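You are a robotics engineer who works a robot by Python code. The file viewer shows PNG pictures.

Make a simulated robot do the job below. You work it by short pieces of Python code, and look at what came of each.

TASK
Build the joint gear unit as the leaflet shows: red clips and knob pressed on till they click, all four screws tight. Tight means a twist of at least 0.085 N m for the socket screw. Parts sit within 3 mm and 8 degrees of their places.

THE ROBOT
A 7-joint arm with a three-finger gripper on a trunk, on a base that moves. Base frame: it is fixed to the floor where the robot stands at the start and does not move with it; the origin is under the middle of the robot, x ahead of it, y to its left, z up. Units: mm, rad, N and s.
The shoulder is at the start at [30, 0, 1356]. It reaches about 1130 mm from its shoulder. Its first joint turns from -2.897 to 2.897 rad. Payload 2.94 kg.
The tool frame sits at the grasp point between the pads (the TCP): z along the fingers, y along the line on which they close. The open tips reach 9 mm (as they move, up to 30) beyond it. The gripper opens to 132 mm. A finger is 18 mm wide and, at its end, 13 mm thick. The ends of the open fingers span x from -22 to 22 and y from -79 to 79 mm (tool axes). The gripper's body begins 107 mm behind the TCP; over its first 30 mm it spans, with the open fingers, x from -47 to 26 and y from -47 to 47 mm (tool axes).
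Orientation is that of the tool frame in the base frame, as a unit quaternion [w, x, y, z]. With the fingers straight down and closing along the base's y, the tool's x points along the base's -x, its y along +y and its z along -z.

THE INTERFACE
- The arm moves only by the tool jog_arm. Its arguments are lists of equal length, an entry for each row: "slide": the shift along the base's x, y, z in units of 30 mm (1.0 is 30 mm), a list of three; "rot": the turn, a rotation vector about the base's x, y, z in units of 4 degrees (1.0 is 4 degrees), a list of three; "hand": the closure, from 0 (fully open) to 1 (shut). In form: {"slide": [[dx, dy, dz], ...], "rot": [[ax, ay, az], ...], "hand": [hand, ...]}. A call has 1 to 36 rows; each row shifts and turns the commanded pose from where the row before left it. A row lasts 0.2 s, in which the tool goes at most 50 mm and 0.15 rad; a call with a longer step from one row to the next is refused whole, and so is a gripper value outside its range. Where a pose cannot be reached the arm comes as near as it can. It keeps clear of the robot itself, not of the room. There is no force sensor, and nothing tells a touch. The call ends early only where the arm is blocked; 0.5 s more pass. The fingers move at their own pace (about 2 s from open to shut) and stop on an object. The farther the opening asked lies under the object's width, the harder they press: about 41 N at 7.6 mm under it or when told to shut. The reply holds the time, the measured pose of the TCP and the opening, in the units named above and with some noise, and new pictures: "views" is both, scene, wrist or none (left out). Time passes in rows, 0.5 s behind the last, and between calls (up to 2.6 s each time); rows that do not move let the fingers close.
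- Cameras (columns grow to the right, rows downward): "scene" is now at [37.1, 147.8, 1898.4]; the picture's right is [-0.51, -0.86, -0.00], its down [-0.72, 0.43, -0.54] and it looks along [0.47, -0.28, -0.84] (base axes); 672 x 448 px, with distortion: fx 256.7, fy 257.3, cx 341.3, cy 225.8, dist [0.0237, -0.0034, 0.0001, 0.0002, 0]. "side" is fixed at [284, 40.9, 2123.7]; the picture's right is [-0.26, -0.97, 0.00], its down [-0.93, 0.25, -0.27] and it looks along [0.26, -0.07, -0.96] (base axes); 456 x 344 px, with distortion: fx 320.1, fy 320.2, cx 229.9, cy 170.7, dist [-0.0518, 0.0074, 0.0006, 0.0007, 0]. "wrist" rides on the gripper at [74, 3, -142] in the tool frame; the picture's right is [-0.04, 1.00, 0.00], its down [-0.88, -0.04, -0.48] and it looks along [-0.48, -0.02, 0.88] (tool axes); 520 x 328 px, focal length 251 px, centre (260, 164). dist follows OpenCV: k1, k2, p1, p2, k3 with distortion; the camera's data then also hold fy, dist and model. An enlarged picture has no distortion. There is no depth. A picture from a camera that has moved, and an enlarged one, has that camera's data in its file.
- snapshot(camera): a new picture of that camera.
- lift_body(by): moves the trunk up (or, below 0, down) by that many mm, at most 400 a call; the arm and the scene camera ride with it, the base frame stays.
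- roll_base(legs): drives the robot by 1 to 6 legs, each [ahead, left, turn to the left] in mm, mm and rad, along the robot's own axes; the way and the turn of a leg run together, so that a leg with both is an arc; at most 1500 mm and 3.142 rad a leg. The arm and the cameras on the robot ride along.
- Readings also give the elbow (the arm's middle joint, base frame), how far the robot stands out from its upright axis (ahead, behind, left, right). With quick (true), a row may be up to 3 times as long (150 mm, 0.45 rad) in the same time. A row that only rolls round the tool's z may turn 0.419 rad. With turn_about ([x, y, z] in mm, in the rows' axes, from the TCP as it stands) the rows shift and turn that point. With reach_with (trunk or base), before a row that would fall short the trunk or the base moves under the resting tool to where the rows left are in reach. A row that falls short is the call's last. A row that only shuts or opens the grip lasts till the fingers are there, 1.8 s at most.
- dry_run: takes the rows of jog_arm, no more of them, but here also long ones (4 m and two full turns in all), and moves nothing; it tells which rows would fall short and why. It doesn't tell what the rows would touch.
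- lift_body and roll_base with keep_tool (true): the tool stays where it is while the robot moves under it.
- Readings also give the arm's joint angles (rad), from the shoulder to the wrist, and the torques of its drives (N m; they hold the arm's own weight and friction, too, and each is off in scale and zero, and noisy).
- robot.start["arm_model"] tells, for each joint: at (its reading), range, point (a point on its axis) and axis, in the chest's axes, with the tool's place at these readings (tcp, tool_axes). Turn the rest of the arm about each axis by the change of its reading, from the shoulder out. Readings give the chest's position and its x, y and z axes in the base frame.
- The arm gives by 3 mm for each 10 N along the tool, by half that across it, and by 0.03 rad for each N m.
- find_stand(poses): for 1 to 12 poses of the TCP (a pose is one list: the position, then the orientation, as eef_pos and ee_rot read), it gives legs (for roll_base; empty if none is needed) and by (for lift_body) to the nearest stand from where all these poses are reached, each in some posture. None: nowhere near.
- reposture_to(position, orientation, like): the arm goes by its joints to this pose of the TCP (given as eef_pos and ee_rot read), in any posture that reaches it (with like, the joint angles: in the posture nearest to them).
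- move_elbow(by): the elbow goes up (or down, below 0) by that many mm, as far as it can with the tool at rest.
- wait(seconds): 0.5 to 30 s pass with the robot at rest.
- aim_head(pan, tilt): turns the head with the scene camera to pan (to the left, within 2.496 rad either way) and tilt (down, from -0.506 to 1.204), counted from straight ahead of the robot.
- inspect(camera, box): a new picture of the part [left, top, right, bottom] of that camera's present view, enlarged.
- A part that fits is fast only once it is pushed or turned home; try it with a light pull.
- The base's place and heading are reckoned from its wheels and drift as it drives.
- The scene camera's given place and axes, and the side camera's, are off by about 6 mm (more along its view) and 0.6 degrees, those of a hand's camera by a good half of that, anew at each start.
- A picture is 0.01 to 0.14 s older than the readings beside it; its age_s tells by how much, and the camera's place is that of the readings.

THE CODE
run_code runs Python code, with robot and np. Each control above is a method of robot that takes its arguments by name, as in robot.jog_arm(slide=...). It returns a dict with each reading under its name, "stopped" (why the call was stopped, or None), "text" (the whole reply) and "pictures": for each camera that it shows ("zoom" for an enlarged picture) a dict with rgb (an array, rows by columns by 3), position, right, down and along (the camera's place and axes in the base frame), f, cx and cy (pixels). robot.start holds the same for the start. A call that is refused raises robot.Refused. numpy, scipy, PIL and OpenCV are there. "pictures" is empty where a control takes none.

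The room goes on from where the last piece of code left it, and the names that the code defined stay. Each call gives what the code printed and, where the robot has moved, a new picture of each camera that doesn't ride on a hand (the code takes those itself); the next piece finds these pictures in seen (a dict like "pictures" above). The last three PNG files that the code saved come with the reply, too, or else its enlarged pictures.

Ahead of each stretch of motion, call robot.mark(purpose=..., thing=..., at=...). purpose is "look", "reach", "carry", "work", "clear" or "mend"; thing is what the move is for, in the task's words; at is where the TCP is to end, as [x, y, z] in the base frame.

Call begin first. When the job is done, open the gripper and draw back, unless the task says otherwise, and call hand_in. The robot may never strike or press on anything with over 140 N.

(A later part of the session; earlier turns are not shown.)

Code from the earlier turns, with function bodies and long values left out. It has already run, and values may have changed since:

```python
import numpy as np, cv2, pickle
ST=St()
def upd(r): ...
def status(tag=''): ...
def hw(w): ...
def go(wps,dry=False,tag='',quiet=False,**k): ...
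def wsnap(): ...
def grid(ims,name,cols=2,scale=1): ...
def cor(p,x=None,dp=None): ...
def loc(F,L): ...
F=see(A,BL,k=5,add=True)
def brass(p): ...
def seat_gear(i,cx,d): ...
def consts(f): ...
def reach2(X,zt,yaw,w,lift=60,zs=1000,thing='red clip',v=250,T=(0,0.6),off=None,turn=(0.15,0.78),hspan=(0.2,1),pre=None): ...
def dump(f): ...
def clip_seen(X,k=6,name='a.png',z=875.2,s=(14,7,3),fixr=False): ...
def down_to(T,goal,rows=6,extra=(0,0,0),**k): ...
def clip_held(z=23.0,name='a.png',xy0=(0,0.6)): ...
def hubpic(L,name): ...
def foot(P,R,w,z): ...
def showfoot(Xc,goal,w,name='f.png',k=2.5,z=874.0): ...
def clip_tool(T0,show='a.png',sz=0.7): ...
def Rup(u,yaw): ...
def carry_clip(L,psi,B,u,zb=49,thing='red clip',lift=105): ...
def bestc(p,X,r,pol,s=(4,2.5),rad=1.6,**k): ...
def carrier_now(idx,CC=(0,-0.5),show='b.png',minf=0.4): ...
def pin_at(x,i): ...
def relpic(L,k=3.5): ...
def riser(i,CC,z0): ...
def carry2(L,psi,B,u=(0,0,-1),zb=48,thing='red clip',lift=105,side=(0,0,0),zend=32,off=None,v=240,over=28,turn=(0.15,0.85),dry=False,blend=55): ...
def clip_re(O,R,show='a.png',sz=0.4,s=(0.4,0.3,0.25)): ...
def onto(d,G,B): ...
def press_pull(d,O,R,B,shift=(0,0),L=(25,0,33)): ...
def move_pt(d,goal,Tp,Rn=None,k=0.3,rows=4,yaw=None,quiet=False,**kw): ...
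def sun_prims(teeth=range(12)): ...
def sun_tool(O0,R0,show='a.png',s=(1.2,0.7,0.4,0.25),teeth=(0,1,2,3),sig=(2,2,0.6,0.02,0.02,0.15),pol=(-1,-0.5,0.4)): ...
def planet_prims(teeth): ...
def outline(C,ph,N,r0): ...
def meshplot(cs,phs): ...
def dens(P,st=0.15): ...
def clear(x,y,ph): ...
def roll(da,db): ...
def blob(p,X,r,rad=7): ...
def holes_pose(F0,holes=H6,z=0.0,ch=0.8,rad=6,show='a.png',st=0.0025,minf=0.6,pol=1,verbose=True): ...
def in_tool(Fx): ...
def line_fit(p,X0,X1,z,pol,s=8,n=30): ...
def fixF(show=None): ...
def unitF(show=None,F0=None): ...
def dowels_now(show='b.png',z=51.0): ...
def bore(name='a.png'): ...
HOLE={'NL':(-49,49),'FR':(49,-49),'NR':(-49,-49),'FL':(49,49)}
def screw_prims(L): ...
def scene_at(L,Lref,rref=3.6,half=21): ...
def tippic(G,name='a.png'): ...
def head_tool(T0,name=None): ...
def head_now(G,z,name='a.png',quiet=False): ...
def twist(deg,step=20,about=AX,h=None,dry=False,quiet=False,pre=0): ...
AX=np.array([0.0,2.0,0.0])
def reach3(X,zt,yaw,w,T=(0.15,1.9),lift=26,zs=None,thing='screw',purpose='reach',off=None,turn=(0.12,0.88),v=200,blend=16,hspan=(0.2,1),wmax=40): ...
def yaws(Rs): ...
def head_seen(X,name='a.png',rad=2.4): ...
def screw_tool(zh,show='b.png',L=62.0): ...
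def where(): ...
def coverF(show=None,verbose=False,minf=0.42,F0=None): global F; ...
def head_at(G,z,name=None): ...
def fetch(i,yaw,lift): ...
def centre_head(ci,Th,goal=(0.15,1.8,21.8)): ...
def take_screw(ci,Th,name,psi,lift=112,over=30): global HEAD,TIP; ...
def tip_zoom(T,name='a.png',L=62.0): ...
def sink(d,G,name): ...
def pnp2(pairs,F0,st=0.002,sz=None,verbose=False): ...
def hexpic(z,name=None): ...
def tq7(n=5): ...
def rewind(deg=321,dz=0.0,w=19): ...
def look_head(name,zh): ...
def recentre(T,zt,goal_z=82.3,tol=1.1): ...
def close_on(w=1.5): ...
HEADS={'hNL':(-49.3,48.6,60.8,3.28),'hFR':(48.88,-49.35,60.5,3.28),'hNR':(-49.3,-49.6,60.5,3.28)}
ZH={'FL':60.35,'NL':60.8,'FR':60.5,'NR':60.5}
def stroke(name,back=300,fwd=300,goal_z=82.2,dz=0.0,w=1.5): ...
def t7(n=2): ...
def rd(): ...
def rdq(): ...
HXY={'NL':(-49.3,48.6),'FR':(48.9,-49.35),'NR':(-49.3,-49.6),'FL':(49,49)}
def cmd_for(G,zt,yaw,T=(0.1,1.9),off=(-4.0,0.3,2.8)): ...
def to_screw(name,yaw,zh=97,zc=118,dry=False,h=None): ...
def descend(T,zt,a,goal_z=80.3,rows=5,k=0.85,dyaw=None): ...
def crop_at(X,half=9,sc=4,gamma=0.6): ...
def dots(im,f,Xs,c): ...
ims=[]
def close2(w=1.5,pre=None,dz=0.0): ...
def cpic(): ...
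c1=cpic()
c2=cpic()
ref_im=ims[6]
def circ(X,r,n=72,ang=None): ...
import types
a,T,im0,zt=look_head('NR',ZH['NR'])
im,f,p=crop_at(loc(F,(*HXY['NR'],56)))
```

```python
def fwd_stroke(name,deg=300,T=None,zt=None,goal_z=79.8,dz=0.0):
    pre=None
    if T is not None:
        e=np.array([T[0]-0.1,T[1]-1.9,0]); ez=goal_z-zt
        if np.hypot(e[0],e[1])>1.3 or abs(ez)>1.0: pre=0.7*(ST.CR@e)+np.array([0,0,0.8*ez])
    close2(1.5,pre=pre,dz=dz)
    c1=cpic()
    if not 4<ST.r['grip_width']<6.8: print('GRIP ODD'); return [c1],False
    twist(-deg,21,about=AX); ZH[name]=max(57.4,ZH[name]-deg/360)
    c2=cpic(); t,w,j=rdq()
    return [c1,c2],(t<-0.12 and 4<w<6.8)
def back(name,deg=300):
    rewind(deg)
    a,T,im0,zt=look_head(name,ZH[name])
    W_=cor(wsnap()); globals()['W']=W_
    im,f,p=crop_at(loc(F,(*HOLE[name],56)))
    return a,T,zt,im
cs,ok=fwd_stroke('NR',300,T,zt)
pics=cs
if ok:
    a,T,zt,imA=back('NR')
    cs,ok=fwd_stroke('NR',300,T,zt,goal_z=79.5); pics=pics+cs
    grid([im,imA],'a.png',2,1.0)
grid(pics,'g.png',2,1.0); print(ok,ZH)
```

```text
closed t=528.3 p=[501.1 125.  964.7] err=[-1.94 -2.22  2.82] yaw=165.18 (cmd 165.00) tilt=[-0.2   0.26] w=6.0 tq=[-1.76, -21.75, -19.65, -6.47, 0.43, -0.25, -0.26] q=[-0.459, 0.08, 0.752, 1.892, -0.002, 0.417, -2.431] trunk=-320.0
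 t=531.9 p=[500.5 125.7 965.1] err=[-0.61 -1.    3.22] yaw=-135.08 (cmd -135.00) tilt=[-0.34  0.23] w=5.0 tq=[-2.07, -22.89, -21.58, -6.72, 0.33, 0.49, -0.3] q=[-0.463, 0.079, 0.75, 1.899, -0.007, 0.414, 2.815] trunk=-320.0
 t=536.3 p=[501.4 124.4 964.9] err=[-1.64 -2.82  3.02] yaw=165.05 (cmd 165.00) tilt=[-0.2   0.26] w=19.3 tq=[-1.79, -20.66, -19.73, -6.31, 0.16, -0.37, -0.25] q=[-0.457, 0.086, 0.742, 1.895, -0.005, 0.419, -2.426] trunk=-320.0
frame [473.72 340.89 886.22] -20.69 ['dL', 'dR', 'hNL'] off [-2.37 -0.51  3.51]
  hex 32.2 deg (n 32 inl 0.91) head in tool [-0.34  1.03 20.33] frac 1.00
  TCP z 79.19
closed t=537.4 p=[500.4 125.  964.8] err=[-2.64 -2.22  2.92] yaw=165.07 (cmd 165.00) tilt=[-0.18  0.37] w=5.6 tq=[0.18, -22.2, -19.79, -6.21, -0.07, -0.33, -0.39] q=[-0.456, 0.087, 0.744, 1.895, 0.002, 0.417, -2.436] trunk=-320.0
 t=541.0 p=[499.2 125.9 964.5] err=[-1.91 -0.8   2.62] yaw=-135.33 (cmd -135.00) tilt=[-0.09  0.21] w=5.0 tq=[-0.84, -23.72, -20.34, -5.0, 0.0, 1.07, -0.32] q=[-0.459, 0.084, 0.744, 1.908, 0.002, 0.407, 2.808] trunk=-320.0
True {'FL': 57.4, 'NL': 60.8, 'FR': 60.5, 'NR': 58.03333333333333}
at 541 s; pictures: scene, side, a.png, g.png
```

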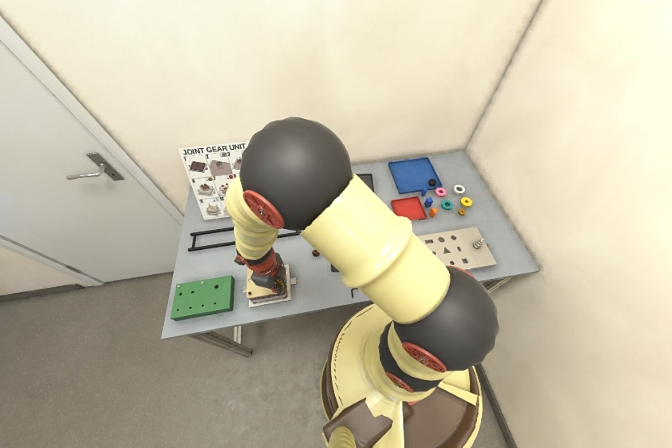

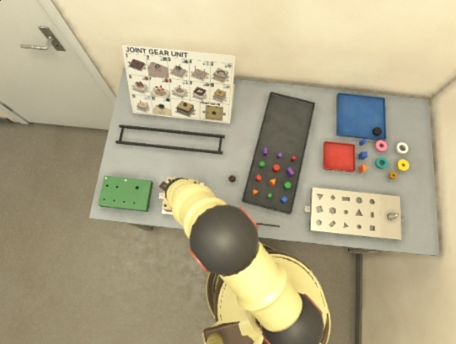

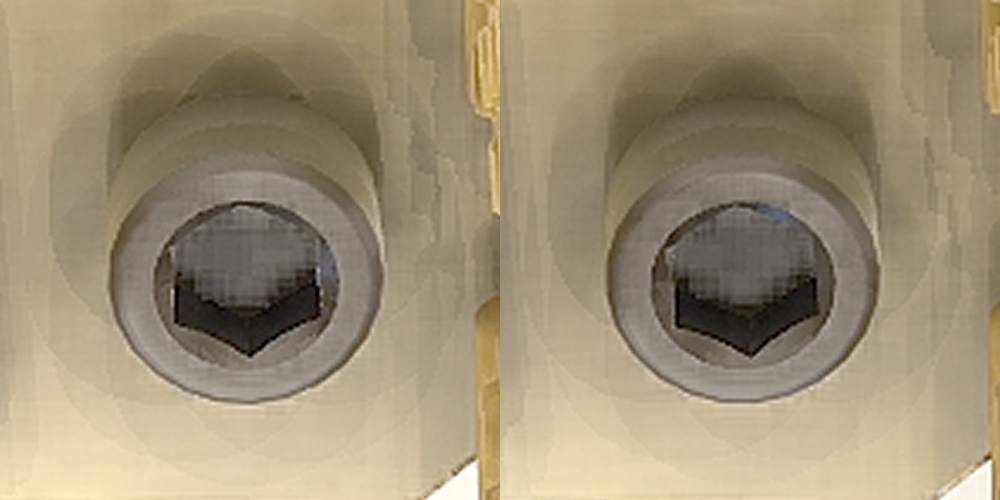

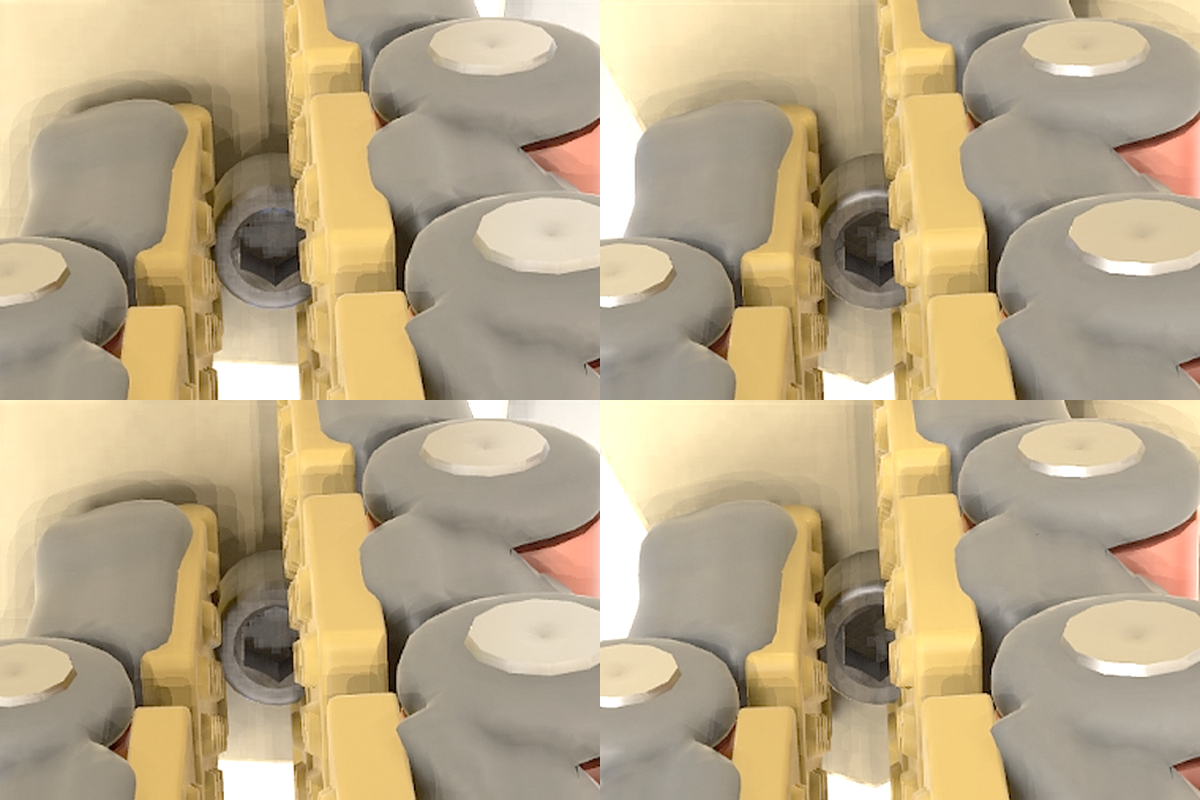

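```python
a,T,zt,imB=back('NR')
def finish(name,T=None,zt=None,first=100,step=40,goal_z=79.0,jmax=2.86,close=True):
    if close:
        pre=None
        e=np.array([T[0]-0.1,T[1]-1.9,0]); ez=goal_z-zt
        if np.hypot(e[0],e[1])>1.3 or abs(ez)>0.9: pre=0.7*(ST.CR@e)+np.array([0,0,0.8*ez])
        close2(1.5,pre=pre)
    pics=[cpic()]; tot=0
    if not 4<ST.r['grip_width']<6.8: print('GRIP ODD'); return pics,tot
    s=first
    while True:
        t,w0,j=rdq(); s=min(s,np.degrees(jmax-j))
        if s<12: print('end of range'); break
        twist(-s,20,about=AX); tot+=s; pics.append(cpic()); t,w,j=rdq()
        if t>-0.14 or w>w0+0.45 or w<4.2: print('seat?',t,w); break
        s=step
    return pics,tot
pics,tot=finish('NR',T,zt)
print(tot); grid(pics,'g.png',3,0.8); grid([imA,imB],'a.png',2,1.0)
```

```text
t=546.1 p=[500.1 124.8 965.7] err=[-2.94 -2.42  3.82] yaw=164.94 (cmd 165.00) tilt=[-0.1   0.13] w=18.7 tq=[-2.07, -19.03, -17.86, -4.45, 0.35, 0.22, -0.34] q=[-0.459, 0.087, 0.74, 1.899, -0.007, 0.414, -2.423] trunk=-320.0
frame [473.46 340.35 886.99] -20.66 ['dL', 'dR', 'hNL'] off [-2.    0.42  3.19]
  hex 27.4 deg (n 30 inl 0.93) head in tool [-0.35  1.68 20.83] frac 1.00
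  TCP z 78.87
closed t=547.2 p=[500.5 125.6 964.5] err=[-2.54 -1.62  2.62] yaw=165.18 (cmd 165.00) tilt=[-0.45  0.06] w=5.1 tq=[-2.18, -21.26, -19.79, -6.55, 0.16, -0.29, -0.17] q=[-0.463, 0.089, 0.742, 1.897, -0.012, 0.414, -2.421] trunk=-320.0
 t=548.8 p=[501.1 123.4 964.2] err=[-3.23 -1.04  2.32] yaw=64.68 (cmd 65.00) tilt=[0.11 0.47] w=4.7 tq=[0.03, -22.93, -21.66, -8.84, -0.14, -0.8, -0.35] q=[-0.447, 0.093, 0.74, 1.897, 0.014, 0.414, -0.705] trunk=-320.0
 t=549.6 p=[500.7 122.7 963.1] err=[-2.67 -0.77  1.22] yaw=24.60 (cmd 25.00) tilt=[-0.14  0.09] w=4.7 tq=[-1.81, -23.21, -22.4, -9.04, 0.15, -0.95, -0.28] q=[-0.452, 0.089, 0.74, 1.902, -0.002, 0.408, 0.014] trunk=-320.0
 t=550.4 p=[499.6 123.3 962.1] err=[-2.4  -0.05  0.22] yaw=-15.51 (cmd -15.00) tilt=[-0.24 -0.08] w=4.7 tq=[-0.02, -23.44, -22.47, -8.35, -0.14, -0.73, -0.32] q=[-0.454, 0.086, 0.742, 1.909, -0.007, 0.401, 0.719] trunk=-320.0
 t=551.3 p=[499.4 123.3 963.8] err=[-1.48 -0.84  1.92] yaw=-55.03 (cmd -55.00) tilt=[-0.1   0.05] w=4.7 tq=[-1.71, -22.49, -21.22, -7.09, 0.25, -0.16, -0.3] q=[-0.457, 0.084, 0.744, 1.908, -0.005, 0.405, 1.414] trunk=-320.0
 t=552.0 p=[498.7 124.2 963.5] err=[-1.83 -1.26  1.62] yaw=-94.62 (cmd -95.00) tilt=[0.01 0.16] w=5.3 tq=[-1.56, -22.35, -20.52, -6.36, 0.61, 0.03, -0.08] q=[-0.457, 0.082, 0.745, 1.908, 0.005, 0.403, 2.094] trunk=-320.0
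seat? -0.08 5.3
260
at 552 s; pictures: scene, side, g.png, a.png
```

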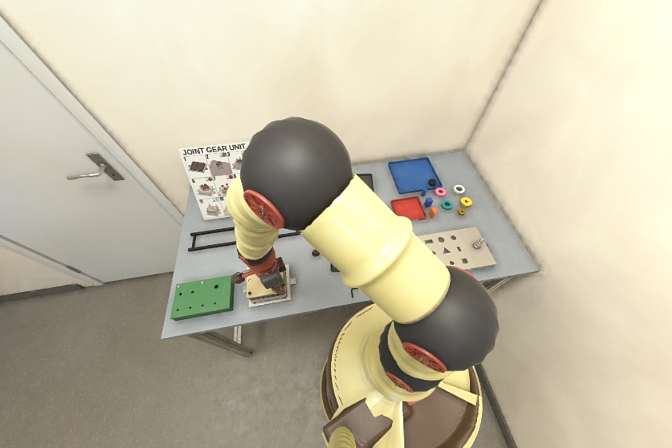

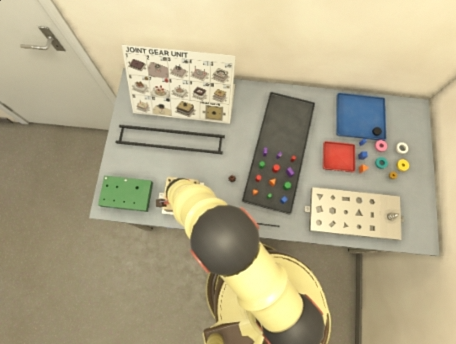

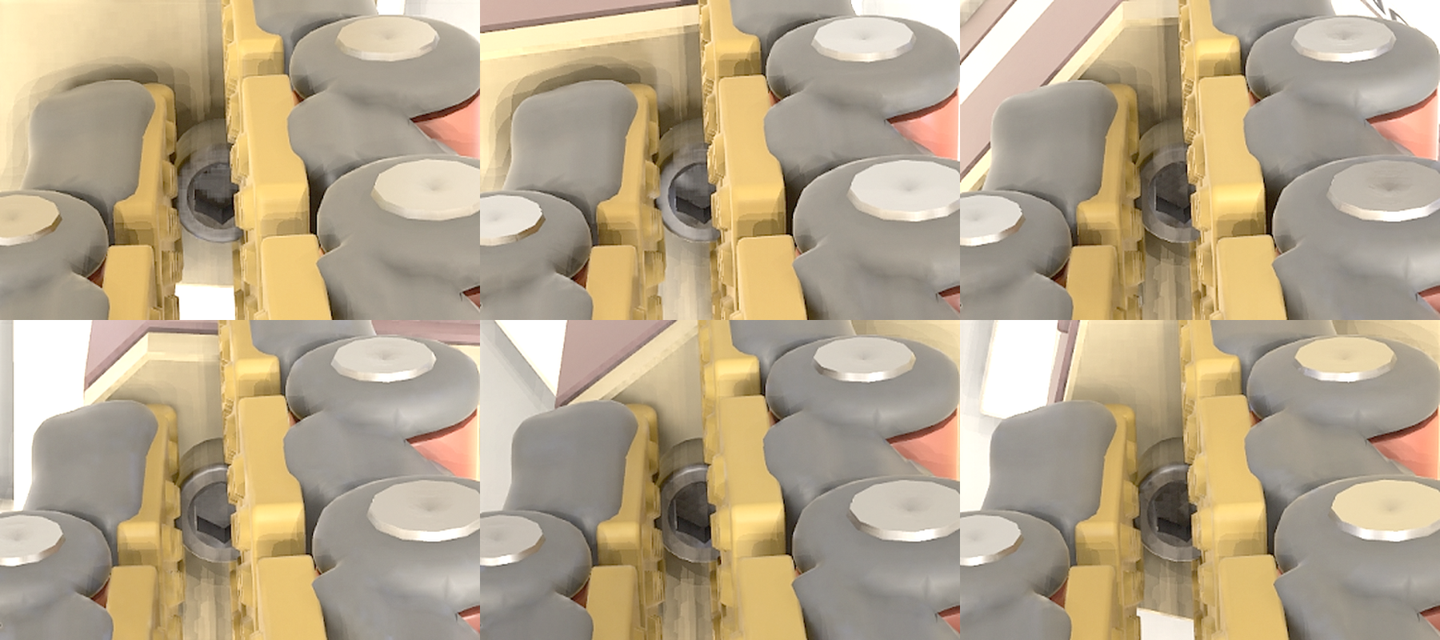

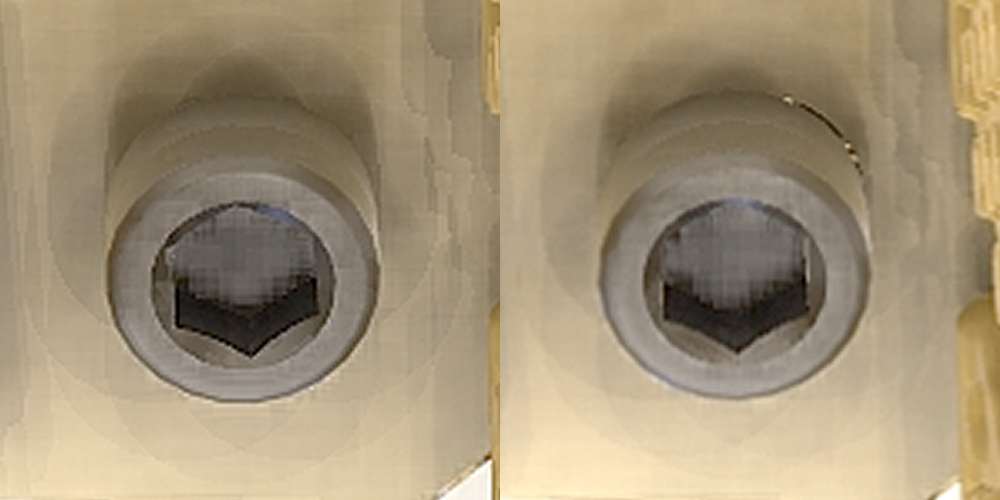

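```python
a,T,h1,zt=look_head('NR',57.4)
print(t7(2))
twist(-8,8,about=AX)
a,T,h2,zt=look_head('NR',57.4)
print(t7(2))
grid([h1,h2],'g.png',2,1.4)
```

```text
frame [473.83 341.42 885.7 ] -20.61 ['dL', 'dR', 'hFR', 'hFL'] off [-2.11  0.49  2.18]
  hex 40.6 deg (n 25 inl 0.88) head in tool [ 0.08  1.93 20.46] frac 0.62
  TCP z 77.86
[-0.08 -0.04 -0.07]
 t=553.7 p=[498.9 124.6 963.6] err=[-1.67 -1.13  1.72] yaw=-102.75 (cmd -103.00) tilt=[0.11 0.23] w=5.3 tq=[-0.29, -23.0, -21.67, -6.97, 0.42, -0.07, -0.06] q=[-0.456, 0.084, 0.744, 1.906, 0.005, 0.408, 2.236] trunk=-320.0
frame [474.04 340.52 886.43] -20.67 ['dR', 'hFR'] off [-2.03  0.35  1.9 ]
  hex 43.4 deg (n 29 inl 0.72) head in tool [ 0.17  1.93 20.18] frac 0.71
  TCP z 77.58
[-0.06 -0.08 -0.1 ]
at 555 s; pictures: scene, side, g.png
```

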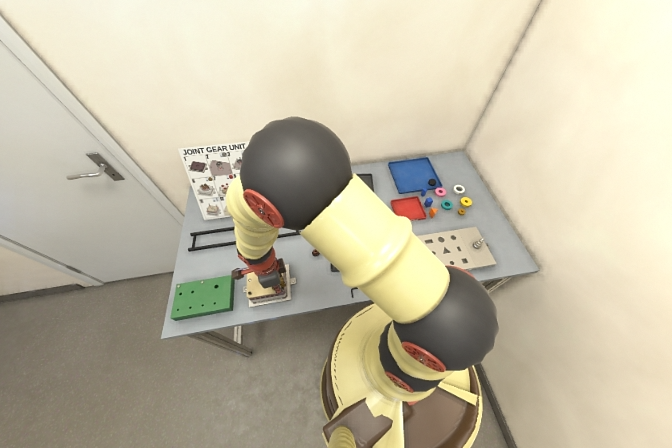

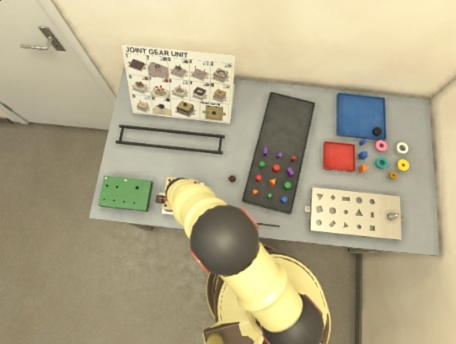

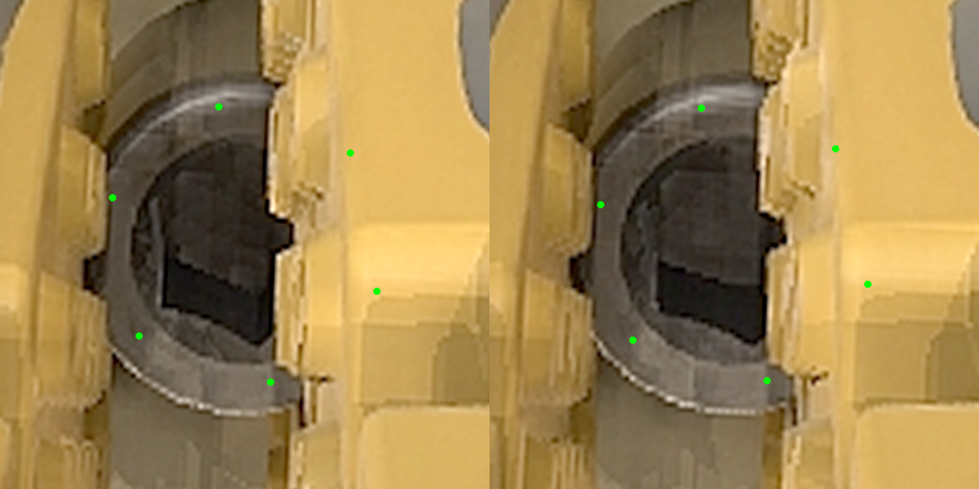

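```python
ZH['NR']=57.4; HEADS['hNR']=(-49.1,-49.0,57.4,3.28)
def release():
    robot.mark(purpose='clear',thing='screw',at=[float(x) for x in ST.p])
    r=robot.jog_arm(slide=[[0,0,0]],rot=[[0,0,0]],hand=[float(hw(19))]); upd(r); ST.H=hw(19); status('open')
release()
a,T,h3,zt=look_head('NR',57.4); print('abs',(a+ST.yaw)%60)
cc=cpic(); grid([h3,cc],'g.png',2,1.0)
```

```text
open t=555.5 p=[499.9 125.1 964. ] err=[-0.67 -0.63  2.12] yaw=-103.07 (cmd -103.00) tilt=[-0.11 -0.23] w=19.2 tq=[-1.29, -21.1, -19.53, -6.95, 0.1, -0.08, -0.34] q=[-0.459, 0.08, 0.744, 1.908, -0.009, 0.405, 2.255] trunk=-320.0
frame [473.89 341.65 886.24] -20.75 ['dR', 'hFR', 'hNR'] off [-2.28 -0.71  2.67]
  hex 40.5 deg (n 32 inl 0.91) head in tool [ 1.03  1.35 20.95] frac 0.97
  TCP z 78.35
abs 57.47161450062377
at 556 s; pictures: scene, side, g.png
```

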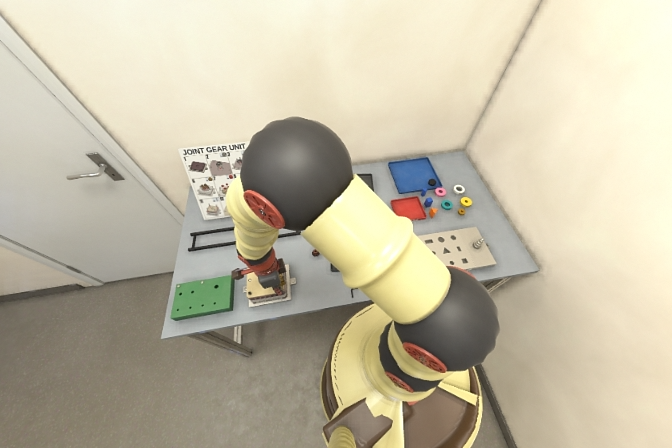

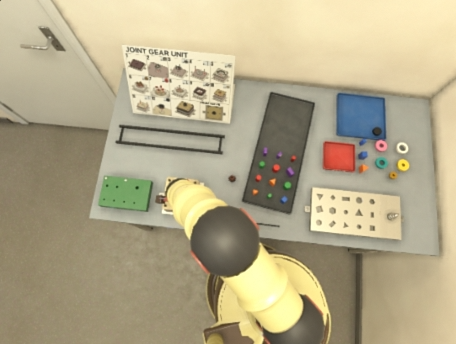

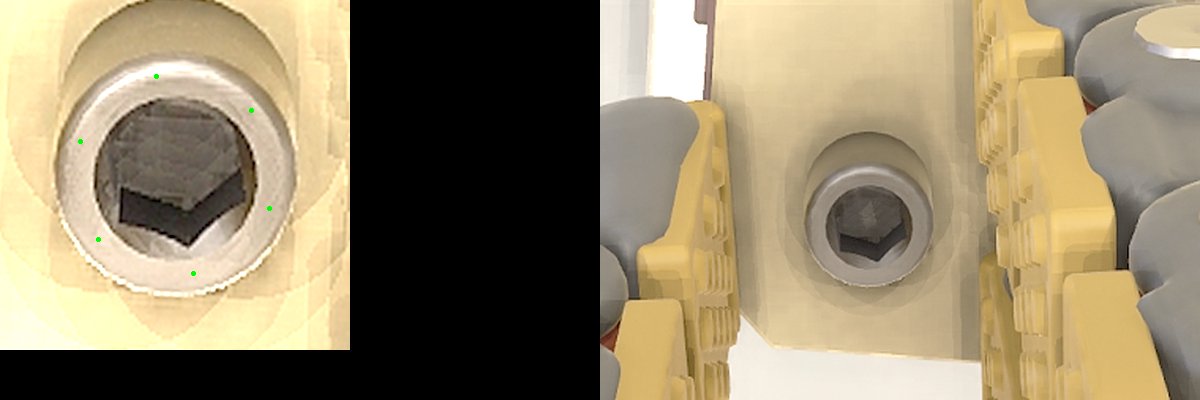

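```python
to_screw('NL',175,zh=96,zc=105)
HEADS.pop('hNL',None)
a,T,im0,zt=look_head('NL',ZH['NL'])
print('abs hex',(a+ST.yaw)%60)
grid([im0],'g.png',1,1.4)
```

```text
t=563.0 p=[536.3 218.4 981.4] err=[-2.16 -1.22  2.  ] yaw=175.07 (cmd 175.00) tilt=[0. 0.] w=19.2 tq=[-1.18, -25.93, -21.97, -8.15, -0.06, 0.11, -0.27] q=[-0.595, 0.208, 0.663, 1.731, 0.002, 0.538, -2.473] trunk=-320.0
frame [473.58 340.33 885.63] -20.65 ['dL', 'dR', 'hFR', 'hNR'] off [-1.12  0.83  2.34]
  hex 29.6 deg (n 35 inl 0.77) head in tool [-1.69  3.19 34.74] frac 1.00
  TCP z 95.54
abs hex 24.550405134240748
at 563 s; pictures: scene, side, g.png
```

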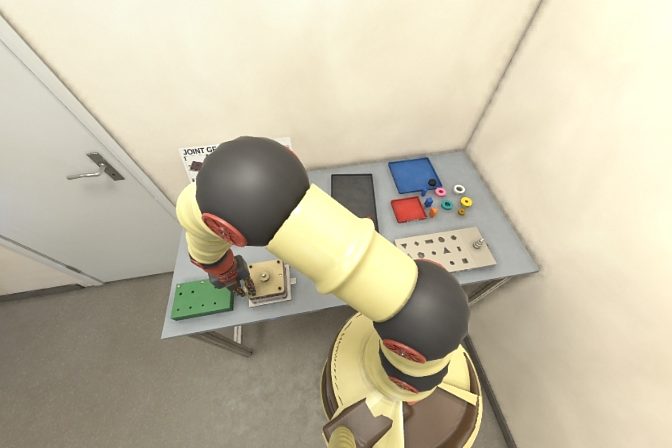

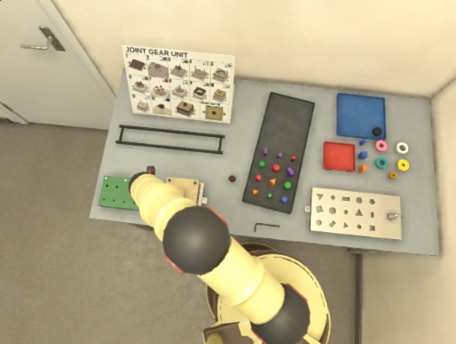

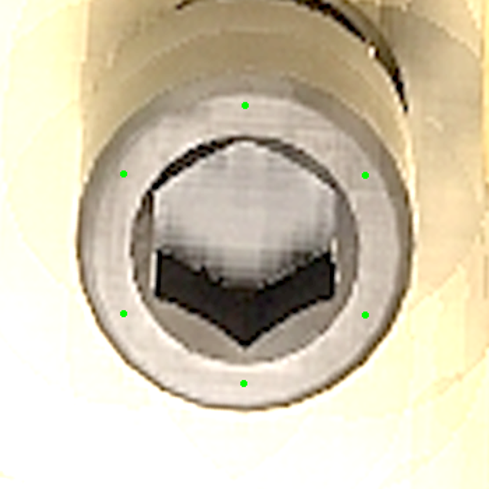

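```python
descend(T,zt,30,goal_z=80.3)
a,T,im0,zt=look_head('NL',ZH['NL'])
robot.mark(purpose='work',thing='screw',at=[float(x) for x in ST.p+np.array([0,0,-1])])
pics=[]
if 79<zt<82 and abs(T[0])<2.5 and abs(T[1]-1.9)<2.5:
    cs,ok=fwd_stroke('NL',300,T,zt,goal_z=80.5,dz=-0.8); pics+=cs; print(ok)
grid(pics or [im0],'g.png',2,1.0)
```

```text
t=564.3 p=[536.6 216.9 967.7] err=[-0.25 -1.76  3.54] yaw=174.96 (cmd 175.00) tilt=[0. 0.] w=19.2 tq=[-0.47, -25.76, -22.08, -8.25, 0.06, 0.07, -0.34] q=[-0.593, 0.211, 0.702, 1.709, 0.002, 0.517, -2.471] trunk=-320.0
frame [475.27 340.04 885.73] -20.68 ['dL', 'dR', 'hFR', 'hNR'] off [-0.77  0.72  3.4 ]
  hex 21.9 deg (n 27 inl 0.89) head in tool [-0.53  2.18 20.56] frac 1.00
  TCP z 81.36
closed t=565.7 p=[535.6 217.2 965.6] err=[-1.25 -1.46  2.24] yaw=175.07 (cmd 175.00) tilt=[-0.1   0.23] w=5.6 tq=[-0.43, -27.22, -22.66, -8.2, 0.05, -0.5, -0.24] q=[-0.595, 0.215, 0.702, 1.707, 0.0, 0.517, -2.468] trunk=-320.0
 t=569.4 p=[534.4 216.8 962.9] err=[-0.64 -1.02 -0.46] yaw=-125.23 (cmd -125.00) tilt=[-0.16  0.31] w=5.6 tq=[-1.91, -26.95, -22.25, -8.05, 0.23, -0.01, -0.35] q=[-0.597, 0.215, 0.702, 1.71, 0.0, 0.517, 2.773] trunk=-320.0
True
at 569 s; pictures: scene, side, g.png
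```

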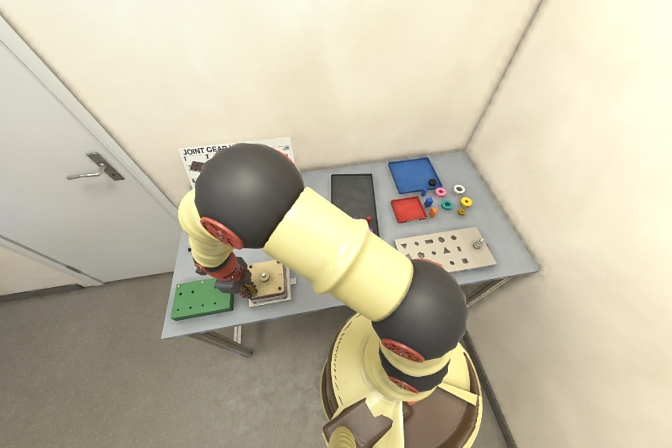

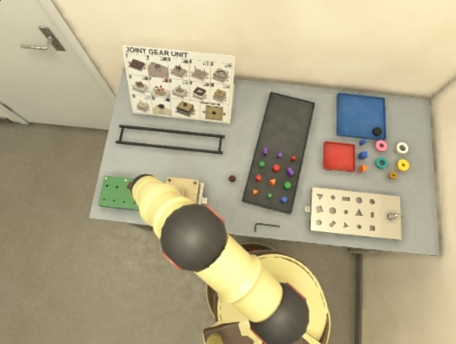

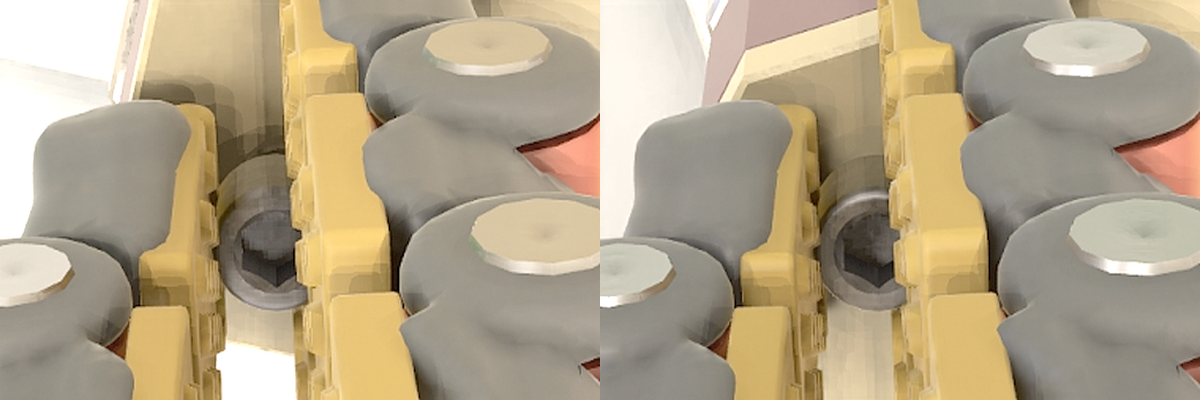

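```python
pics=[];cr=[]
for gz in (79.8,79.4):
    a,T,zt,imA=back('NL'); cr.append(imA)
    if not (77.5<zt<82 and abs(T[0])<3 and abs(T[1]-1.9)<3): print('odd'); break
    cs,ok=fwd_stroke('NL',300,T,zt,goal_z=gz); pics+=cs; print(ok)
    if not ok: break
grid(pics,'g.png',2,1.0); grid(cr,'a.png',2,1.0); print(ZH)
```

```text
t=573.9 p=[535.3 218.  965.7] err=[-1.55 -0.66  2.34] yaw=175.30 (cmd 175.00) tilt=[-0.1   0.46] w=18.9 tq=[-1.32, -27.1, -21.8, -7.81, -0.05, 0.0, -0.29] q=[-0.595, 0.222, 0.691, 1.71, 0.002, 0.522, -2.477] trunk=-320.0
frame [473.88 340.92 885.38] -20.70 ['dL', 'dR', 'hFR', 'hNR'] off [-0.55  0.7   3.57]
  hex 29.8 deg (n 32 inl 0.84) head in tool [-0.64  2.24 20.77] frac 1.00
  TCP z 80.73
closed t=575.0 p=[535.  217.7 966.1] err=[-1.85 -0.96  2.74] yaw=174.96 (cmd 175.00) tilt=[-0.09  0.46] w=4.7 tq=[0.01, -26.84, -22.37, -7.82, -0.2, -0.23, -0.32] q=[-0.592, 0.22, 0.693, 1.712, 0.009, 0.52, -2.478] trunk=-320.0
 t=578.7 p=[533.4 215.9 964.9] err=[-1.64 -1.92  1.54] yaw=-125.38 (cmd -125.00) tilt=[0.05 0.15] w=4.7 tq=[-1.24, -26.3, -21.32, -5.8, 0.17, 0.78, -0.25] q=[-0.595, 0.213, 0.693, 1.723, 0.005, 0.508, 2.77] trunk=-320.0
True
 t=583.1 p=[534.3 218.2 965.6] err=[-2.55 -0.46  2.24] yaw=175.19 (cmd 175.00) tilt=[0.12 0.22] w=18.8 tq=[-0.84, -26.29, -21.92, -7.63, 0.1, 0.02, -0.22] q=[-0.595, 0.216, 0.696, 1.714, 0.009, 0.511, -2.48] trunk=-320.0
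frame [473.48 340.5  885.16] -20.69 ['dL', 'dR', 'hFR', 'hNR'] off [-1.31  1.58  2.75]
  hex 29.1 deg (n 28 inl 0.86) head in tool [ 0.47  2.57 20.77] frac 1.00
  TCP z 79.91
closed t=584.2 p=[535.9 218.1 965. ] err=[-0.95 -0.56  1.64] yaw=175.19 (cmd 175.00) tilt=[0.12 0.22] w=4.9 tq=[-1.64, -26.74, -22.65, -7.82, 0.42, -0.32, -0.3] q=[-0.595, 0.218, 0.695, 1.71, 0.005, 0.517, -2.477] trunk=-320.0
 t=587.9 p=[534.  216.9 965.3] err=[-1.04 -0.92  1.94] yaw=-125.33 (cmd -125.00) tilt=[-0.31  0.1 ] w=4.9 tq=[-2.14, -28.5, -22.79, -7.58, 0.27, 0.4, -0.29] q=[-0.599, 0.213, 0.7, 1.714, -0.003, 0.515, 2.779] trunk=-320.0
True
{'FL': 57.4, 'NL': 58.29999999999999, 'FR': 60.5, 'NR': 57.4}
at 588 s; pictures: scene, side, g.png, a.png
```

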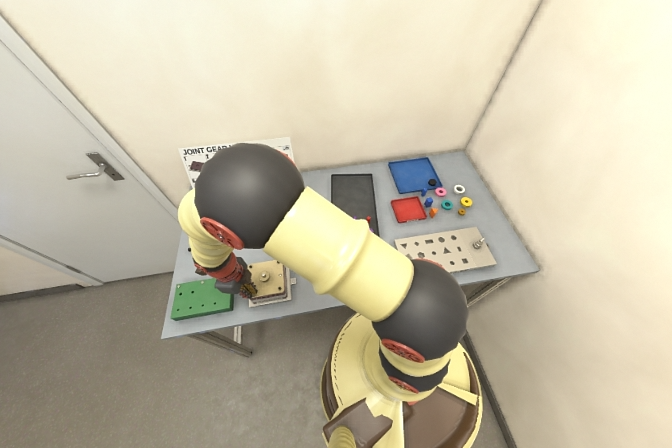

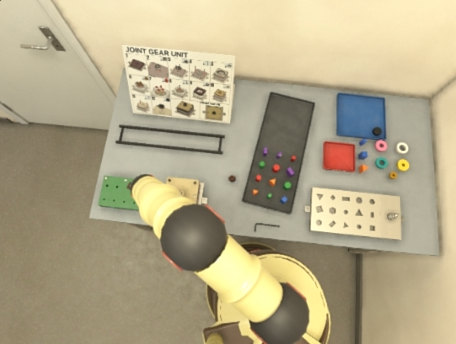

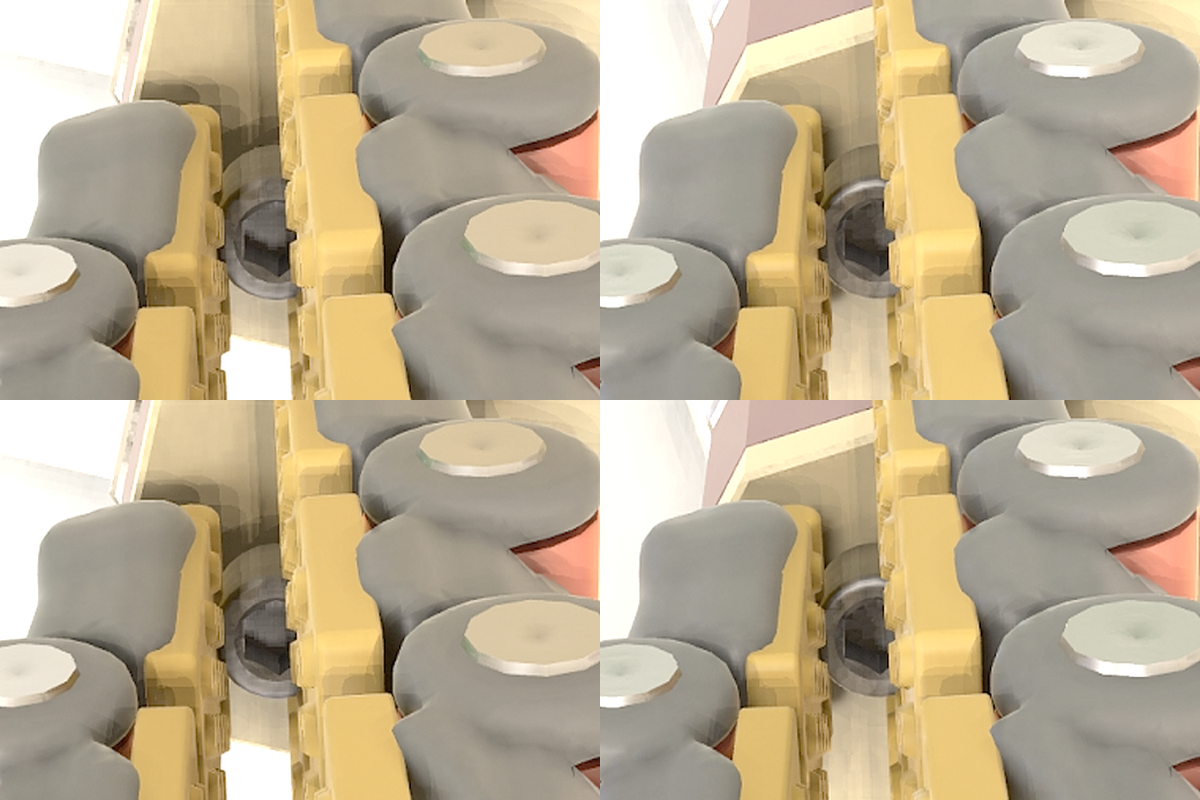

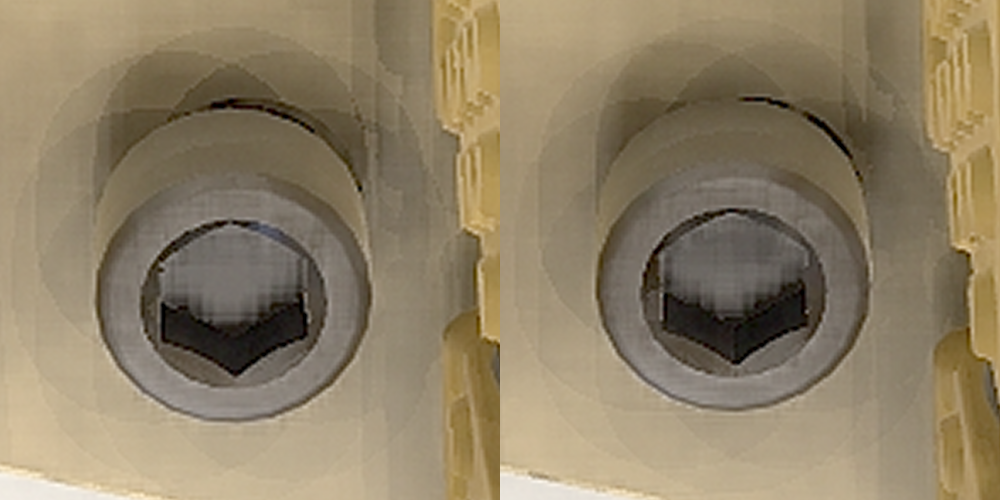

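```python
a,T,zt,imB=back('NL')
pics,tot=finish('NL',T,zt,first=200,step=35,goal_z=78.5)
print(tot); a,T,h1,zt=look_head('NL',57.4); grid(pics,'g.png',3,0.8); grid([h1],'a.png',1,1.4)
```

```text
t=592.4 p=[534.9 217.  965.4] err=[-1.95 -1.66  2.04] yaw=175.30 (cmd 175.00) tilt=[-0.11  0.23] w=18.6 tq=[-0.68, -25.33, -21.65, -8.1, 0.04, 0.08, -0.25] q=[-0.597, 0.218, 0.693, 1.714, -0.002, 0.513, -2.47] trunk=-320.0
frame [474.09 340.2  885.49] -20.68 ['dL', 'dR', 'hFR', 'hNR'] off [-1.47  1.92  2.75]
  hex 31.2 deg (n 31 inl 0.87) head in tool [ 0.78  2.65 21.61] frac 1.00
  TCP z 79.91
closed t=593.7 p=[535.5 216.6 964.1] err=[-1.78 -1.5   1.87] yaw=175.07 (cmd 175.00) tilt=[-0.11  0.12] w=4.7 tq=[-1.17, -26.56, -20.74, -6.81, -0.08, 0.17, -0.32] q=[-0.595, 0.22, 0.695, 1.714, -0.002, 0.511, -2.47] trunk=-320.0
 t=596.3 p=[533.8 214.  964.7] err=[-2.46 -0.3   2.47] yaw=-25.18 (cmd -25.00) tilt=[-0.2   0.16] w=4.7 tq=[1.11, -28.26, -22.93, -7.1, -0.49, 0.25, -0.4] q=[-0.588, 0.215, 0.696, 1.721, 0.003, 0.506, 1.016] trunk=-320.0
 t=597.0 p=[533.  214.2 963.5] err=[-2.37 -0.91  1.27] yaw=-60.00 (cmd -60.00) tilt=[-0.2   0.11] w=4.7 tq=[0.97, -27.7, -22.11, -7.11, -0.66, 0.36, -0.26] q=[-0.59, 0.215, 0.698, 1.719, 0.005, 0.51, 1.623] trunk=-320.0
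 t=597.9 p=[533.1 214.7 965.4] err=[-2.01 -1.58  3.17] yaw=-94.94 (cmd -95.00) tilt=[-0.18 -0.32] w=5.6 tq=[-0.42, -26.26, -21.77, -7.31, 0.36, 0.62, -0.44] q=[-0.597, 0.209, 0.702, 1.723, -0.012, 0.501, 2.253] trunk=-320.0
seat? -0.44 5.6
270
frame [474.28 340.19 886.48] -20.76 ['dL', 'hFL'] off [-1.65  0.98  2.03]
  hex 39.1 deg (n 25 inl 0.84) head in tool [ 0.52  2.02 20.66] frac 0.54
  TCP z 78.06
at 598 s; pictures: scene, side, g.png, a.png
```

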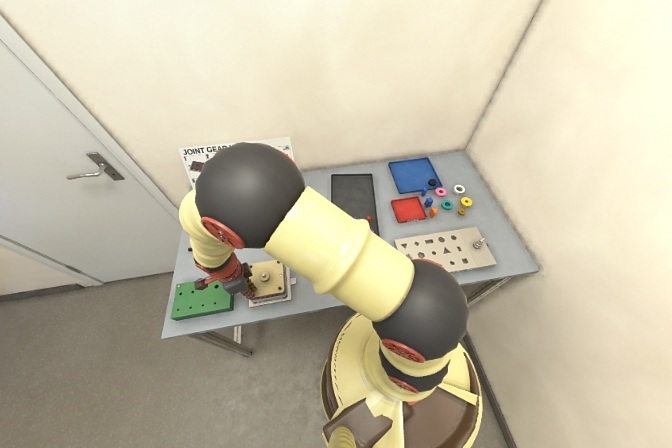

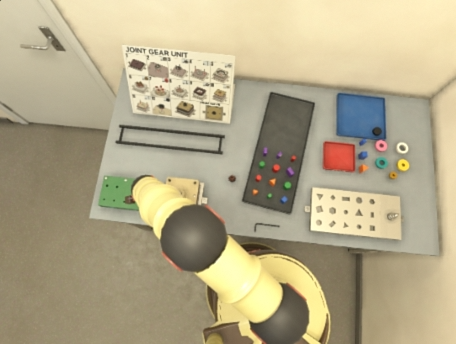

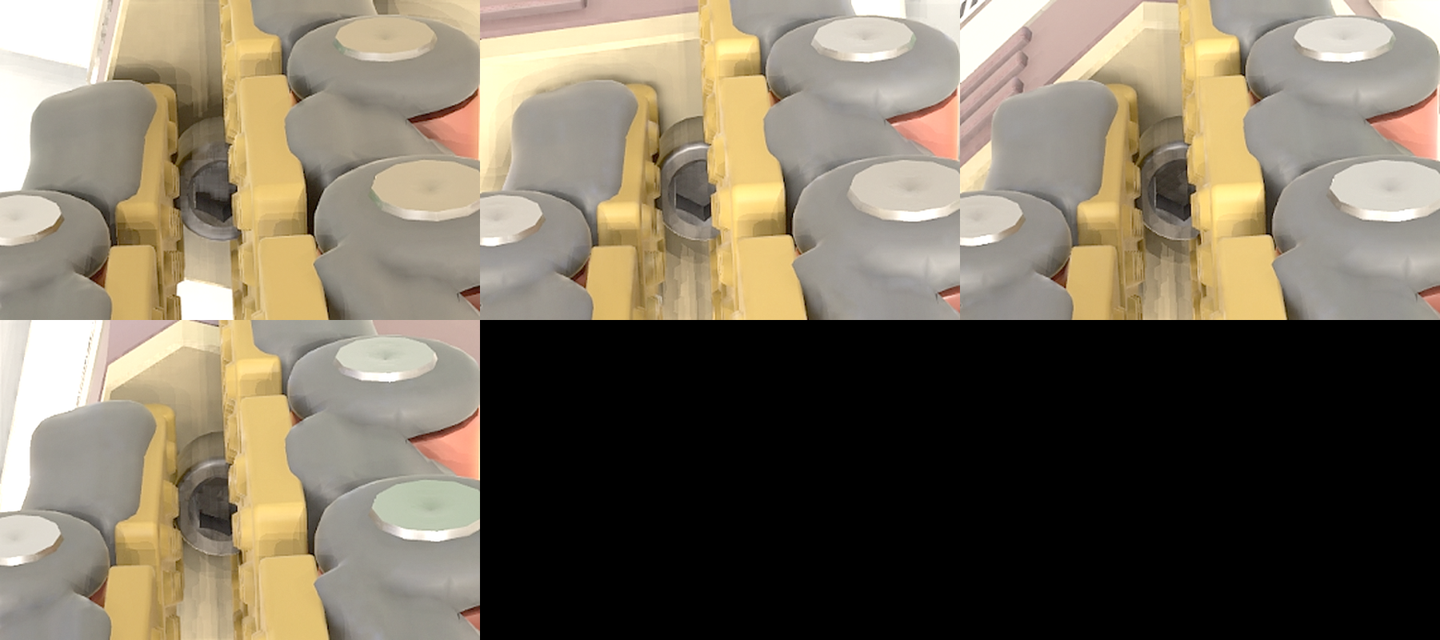

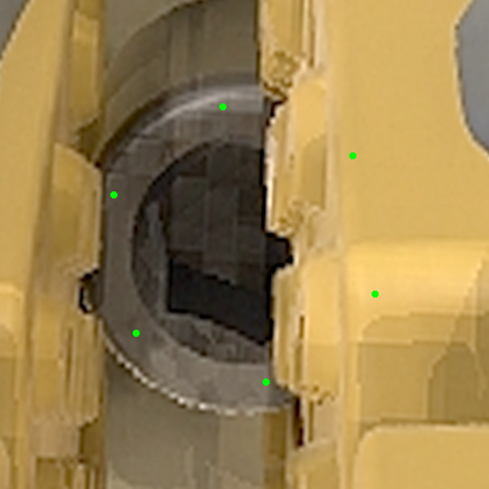

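```python
print(t7(3), ST.r['grip_width'])
a,T,h2,zt=look_head('NL',57.4); grid([h1,h2],'a.png',2,1.4)
```

```text
[-0.44 -0.37 -0.43 -0.39] 4.1
frame [474.25 340.36 886.32] -20.72 ['dL', 'hFL'] off [-1.91  0.99  2.41]
  hex 40.2 deg (n 25 inl 0.92) head in tool [ 0.5   2.24 21.04] frac 0.57
  TCP z 78.44
at 599 s; pictures: scene, side, a.png
```

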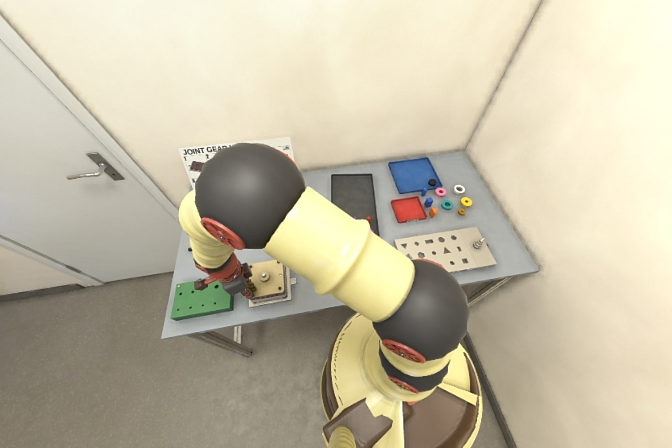

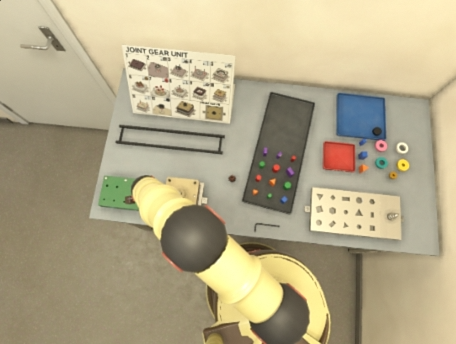

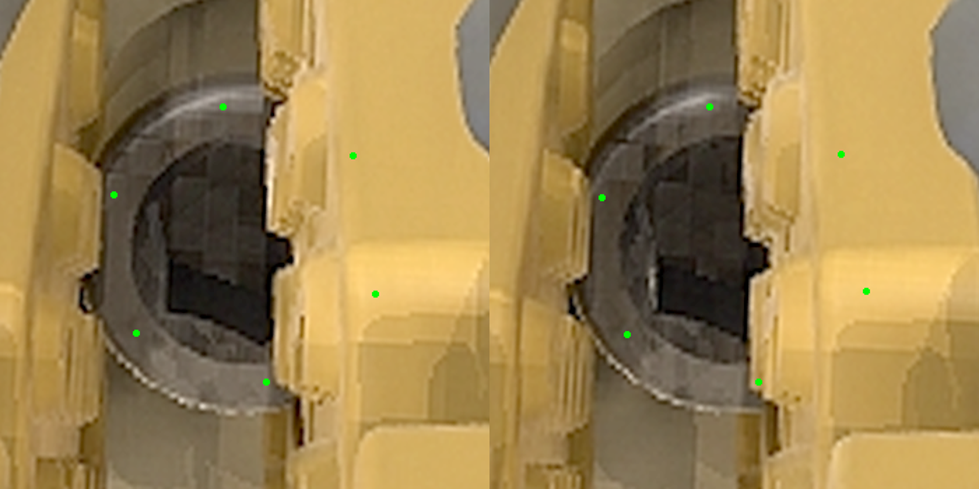

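```python
r=robot.jog_arm(slide=[[0,0,0]],rot=[[0,0,0]],hand=[float(hw(19))]); upd(r); ST.H=hw(19); status('open')
a,T,h3,zt=look_head('NL',57.4); print('abs',(a+ST.yaw)%60)
cc=cpic(); grid([h3,cc],'g.png',2,1.0)
```

```text
open t=600.5 p=[530.8 214.5 965.2] err=[-4.31 -1.78  2.97] yaw=-95.11 (cmd -95.00) tilt=[0.01 0.16] w=18.7 tq=[1.12, -24.41, -21.1, -7.23, -0.38, 0.01, -0.34] q=[-0.593, 0.211, 0.7, 1.721, 0.005, 0.508, 2.238] trunk=-320.0
frame [473.98 340.1  886.09] -20.65 ['dL', 'dR', 'hFL', 'hNR'] off [-2.9   1.9   3.36]
  hex 41.5 deg (n 17 inl 0.76) head in tool [ 1.39  3.46 21.99] frac 0.54
  TCP z 79.39
abs 6.515606490413113
at 601 s; pictures: scene, side, g.png
```

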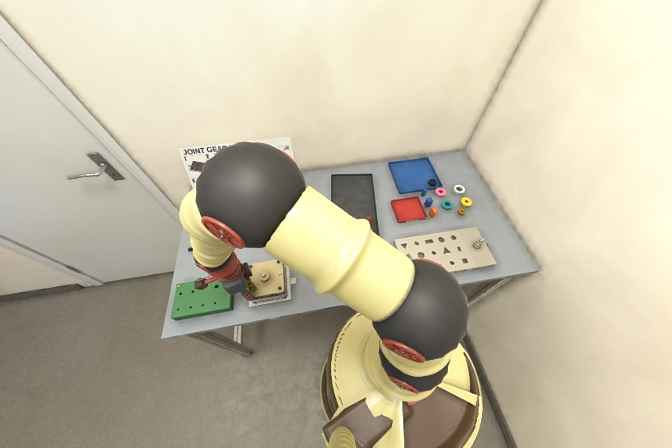

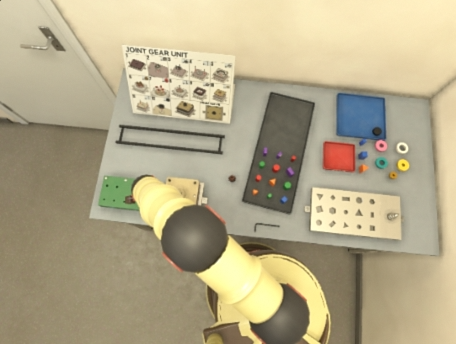

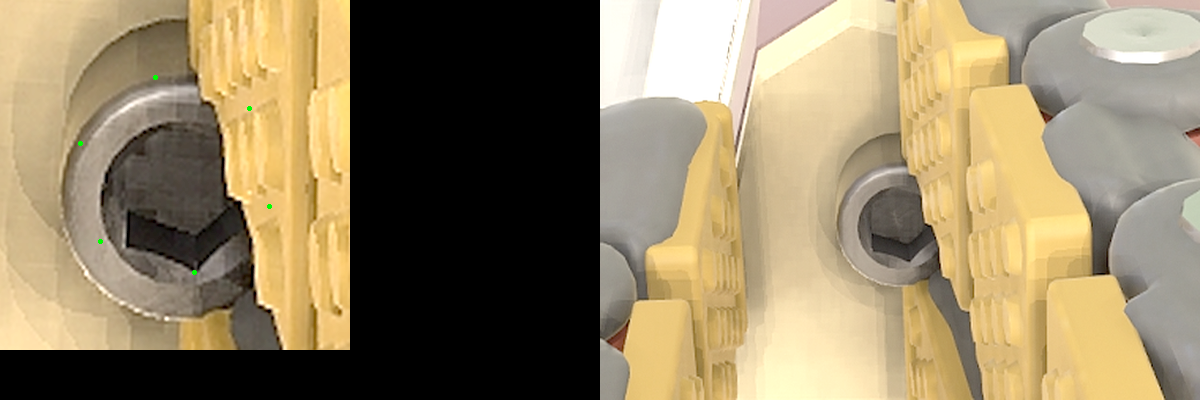

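```python
robot.mark(purpose='mend',thing='screw',at=[float(x) for x in ST.p+np.array([0,0,7])])
go([ST.C+np.array([0,0,7.0])],minrows=2,R=ST.CR)
a,T,h3,zt=look_head('NL',57.4); print('abs',(a+ST.yaw)%60)
cc=cpic(); grid([h3,cc],'g.png',2,1.0)
```

```text
t=601.3 p=[529.6 215.7 965.8] err=[-5.51 -0.58 -3.43] yaw=-94.94 (cmd -95.00) tilt=[0.11 0.73] w=18.7 tq=[2.93, -32.23, -26.33, -9.73, -0.97, 0.06, -0.25] q=[-0.592, 0.204, 0.698, 1.726, 0.019, 0.515, 2.224] trunk=-320.0
frame [474.04 340.87 885.91] -20.68 ['dL', 'dR', 'hFL', 'hNR'] off [-4.65  3.16 -2.74]
  hex 12.5 deg (n 14 inl 0.93) head in tool [-0.67  2.33 22.89] frac 0.39
  TCP z 80.29
abs 37.50162286637321
at 601 s; pictures: scene, side, g.png
```

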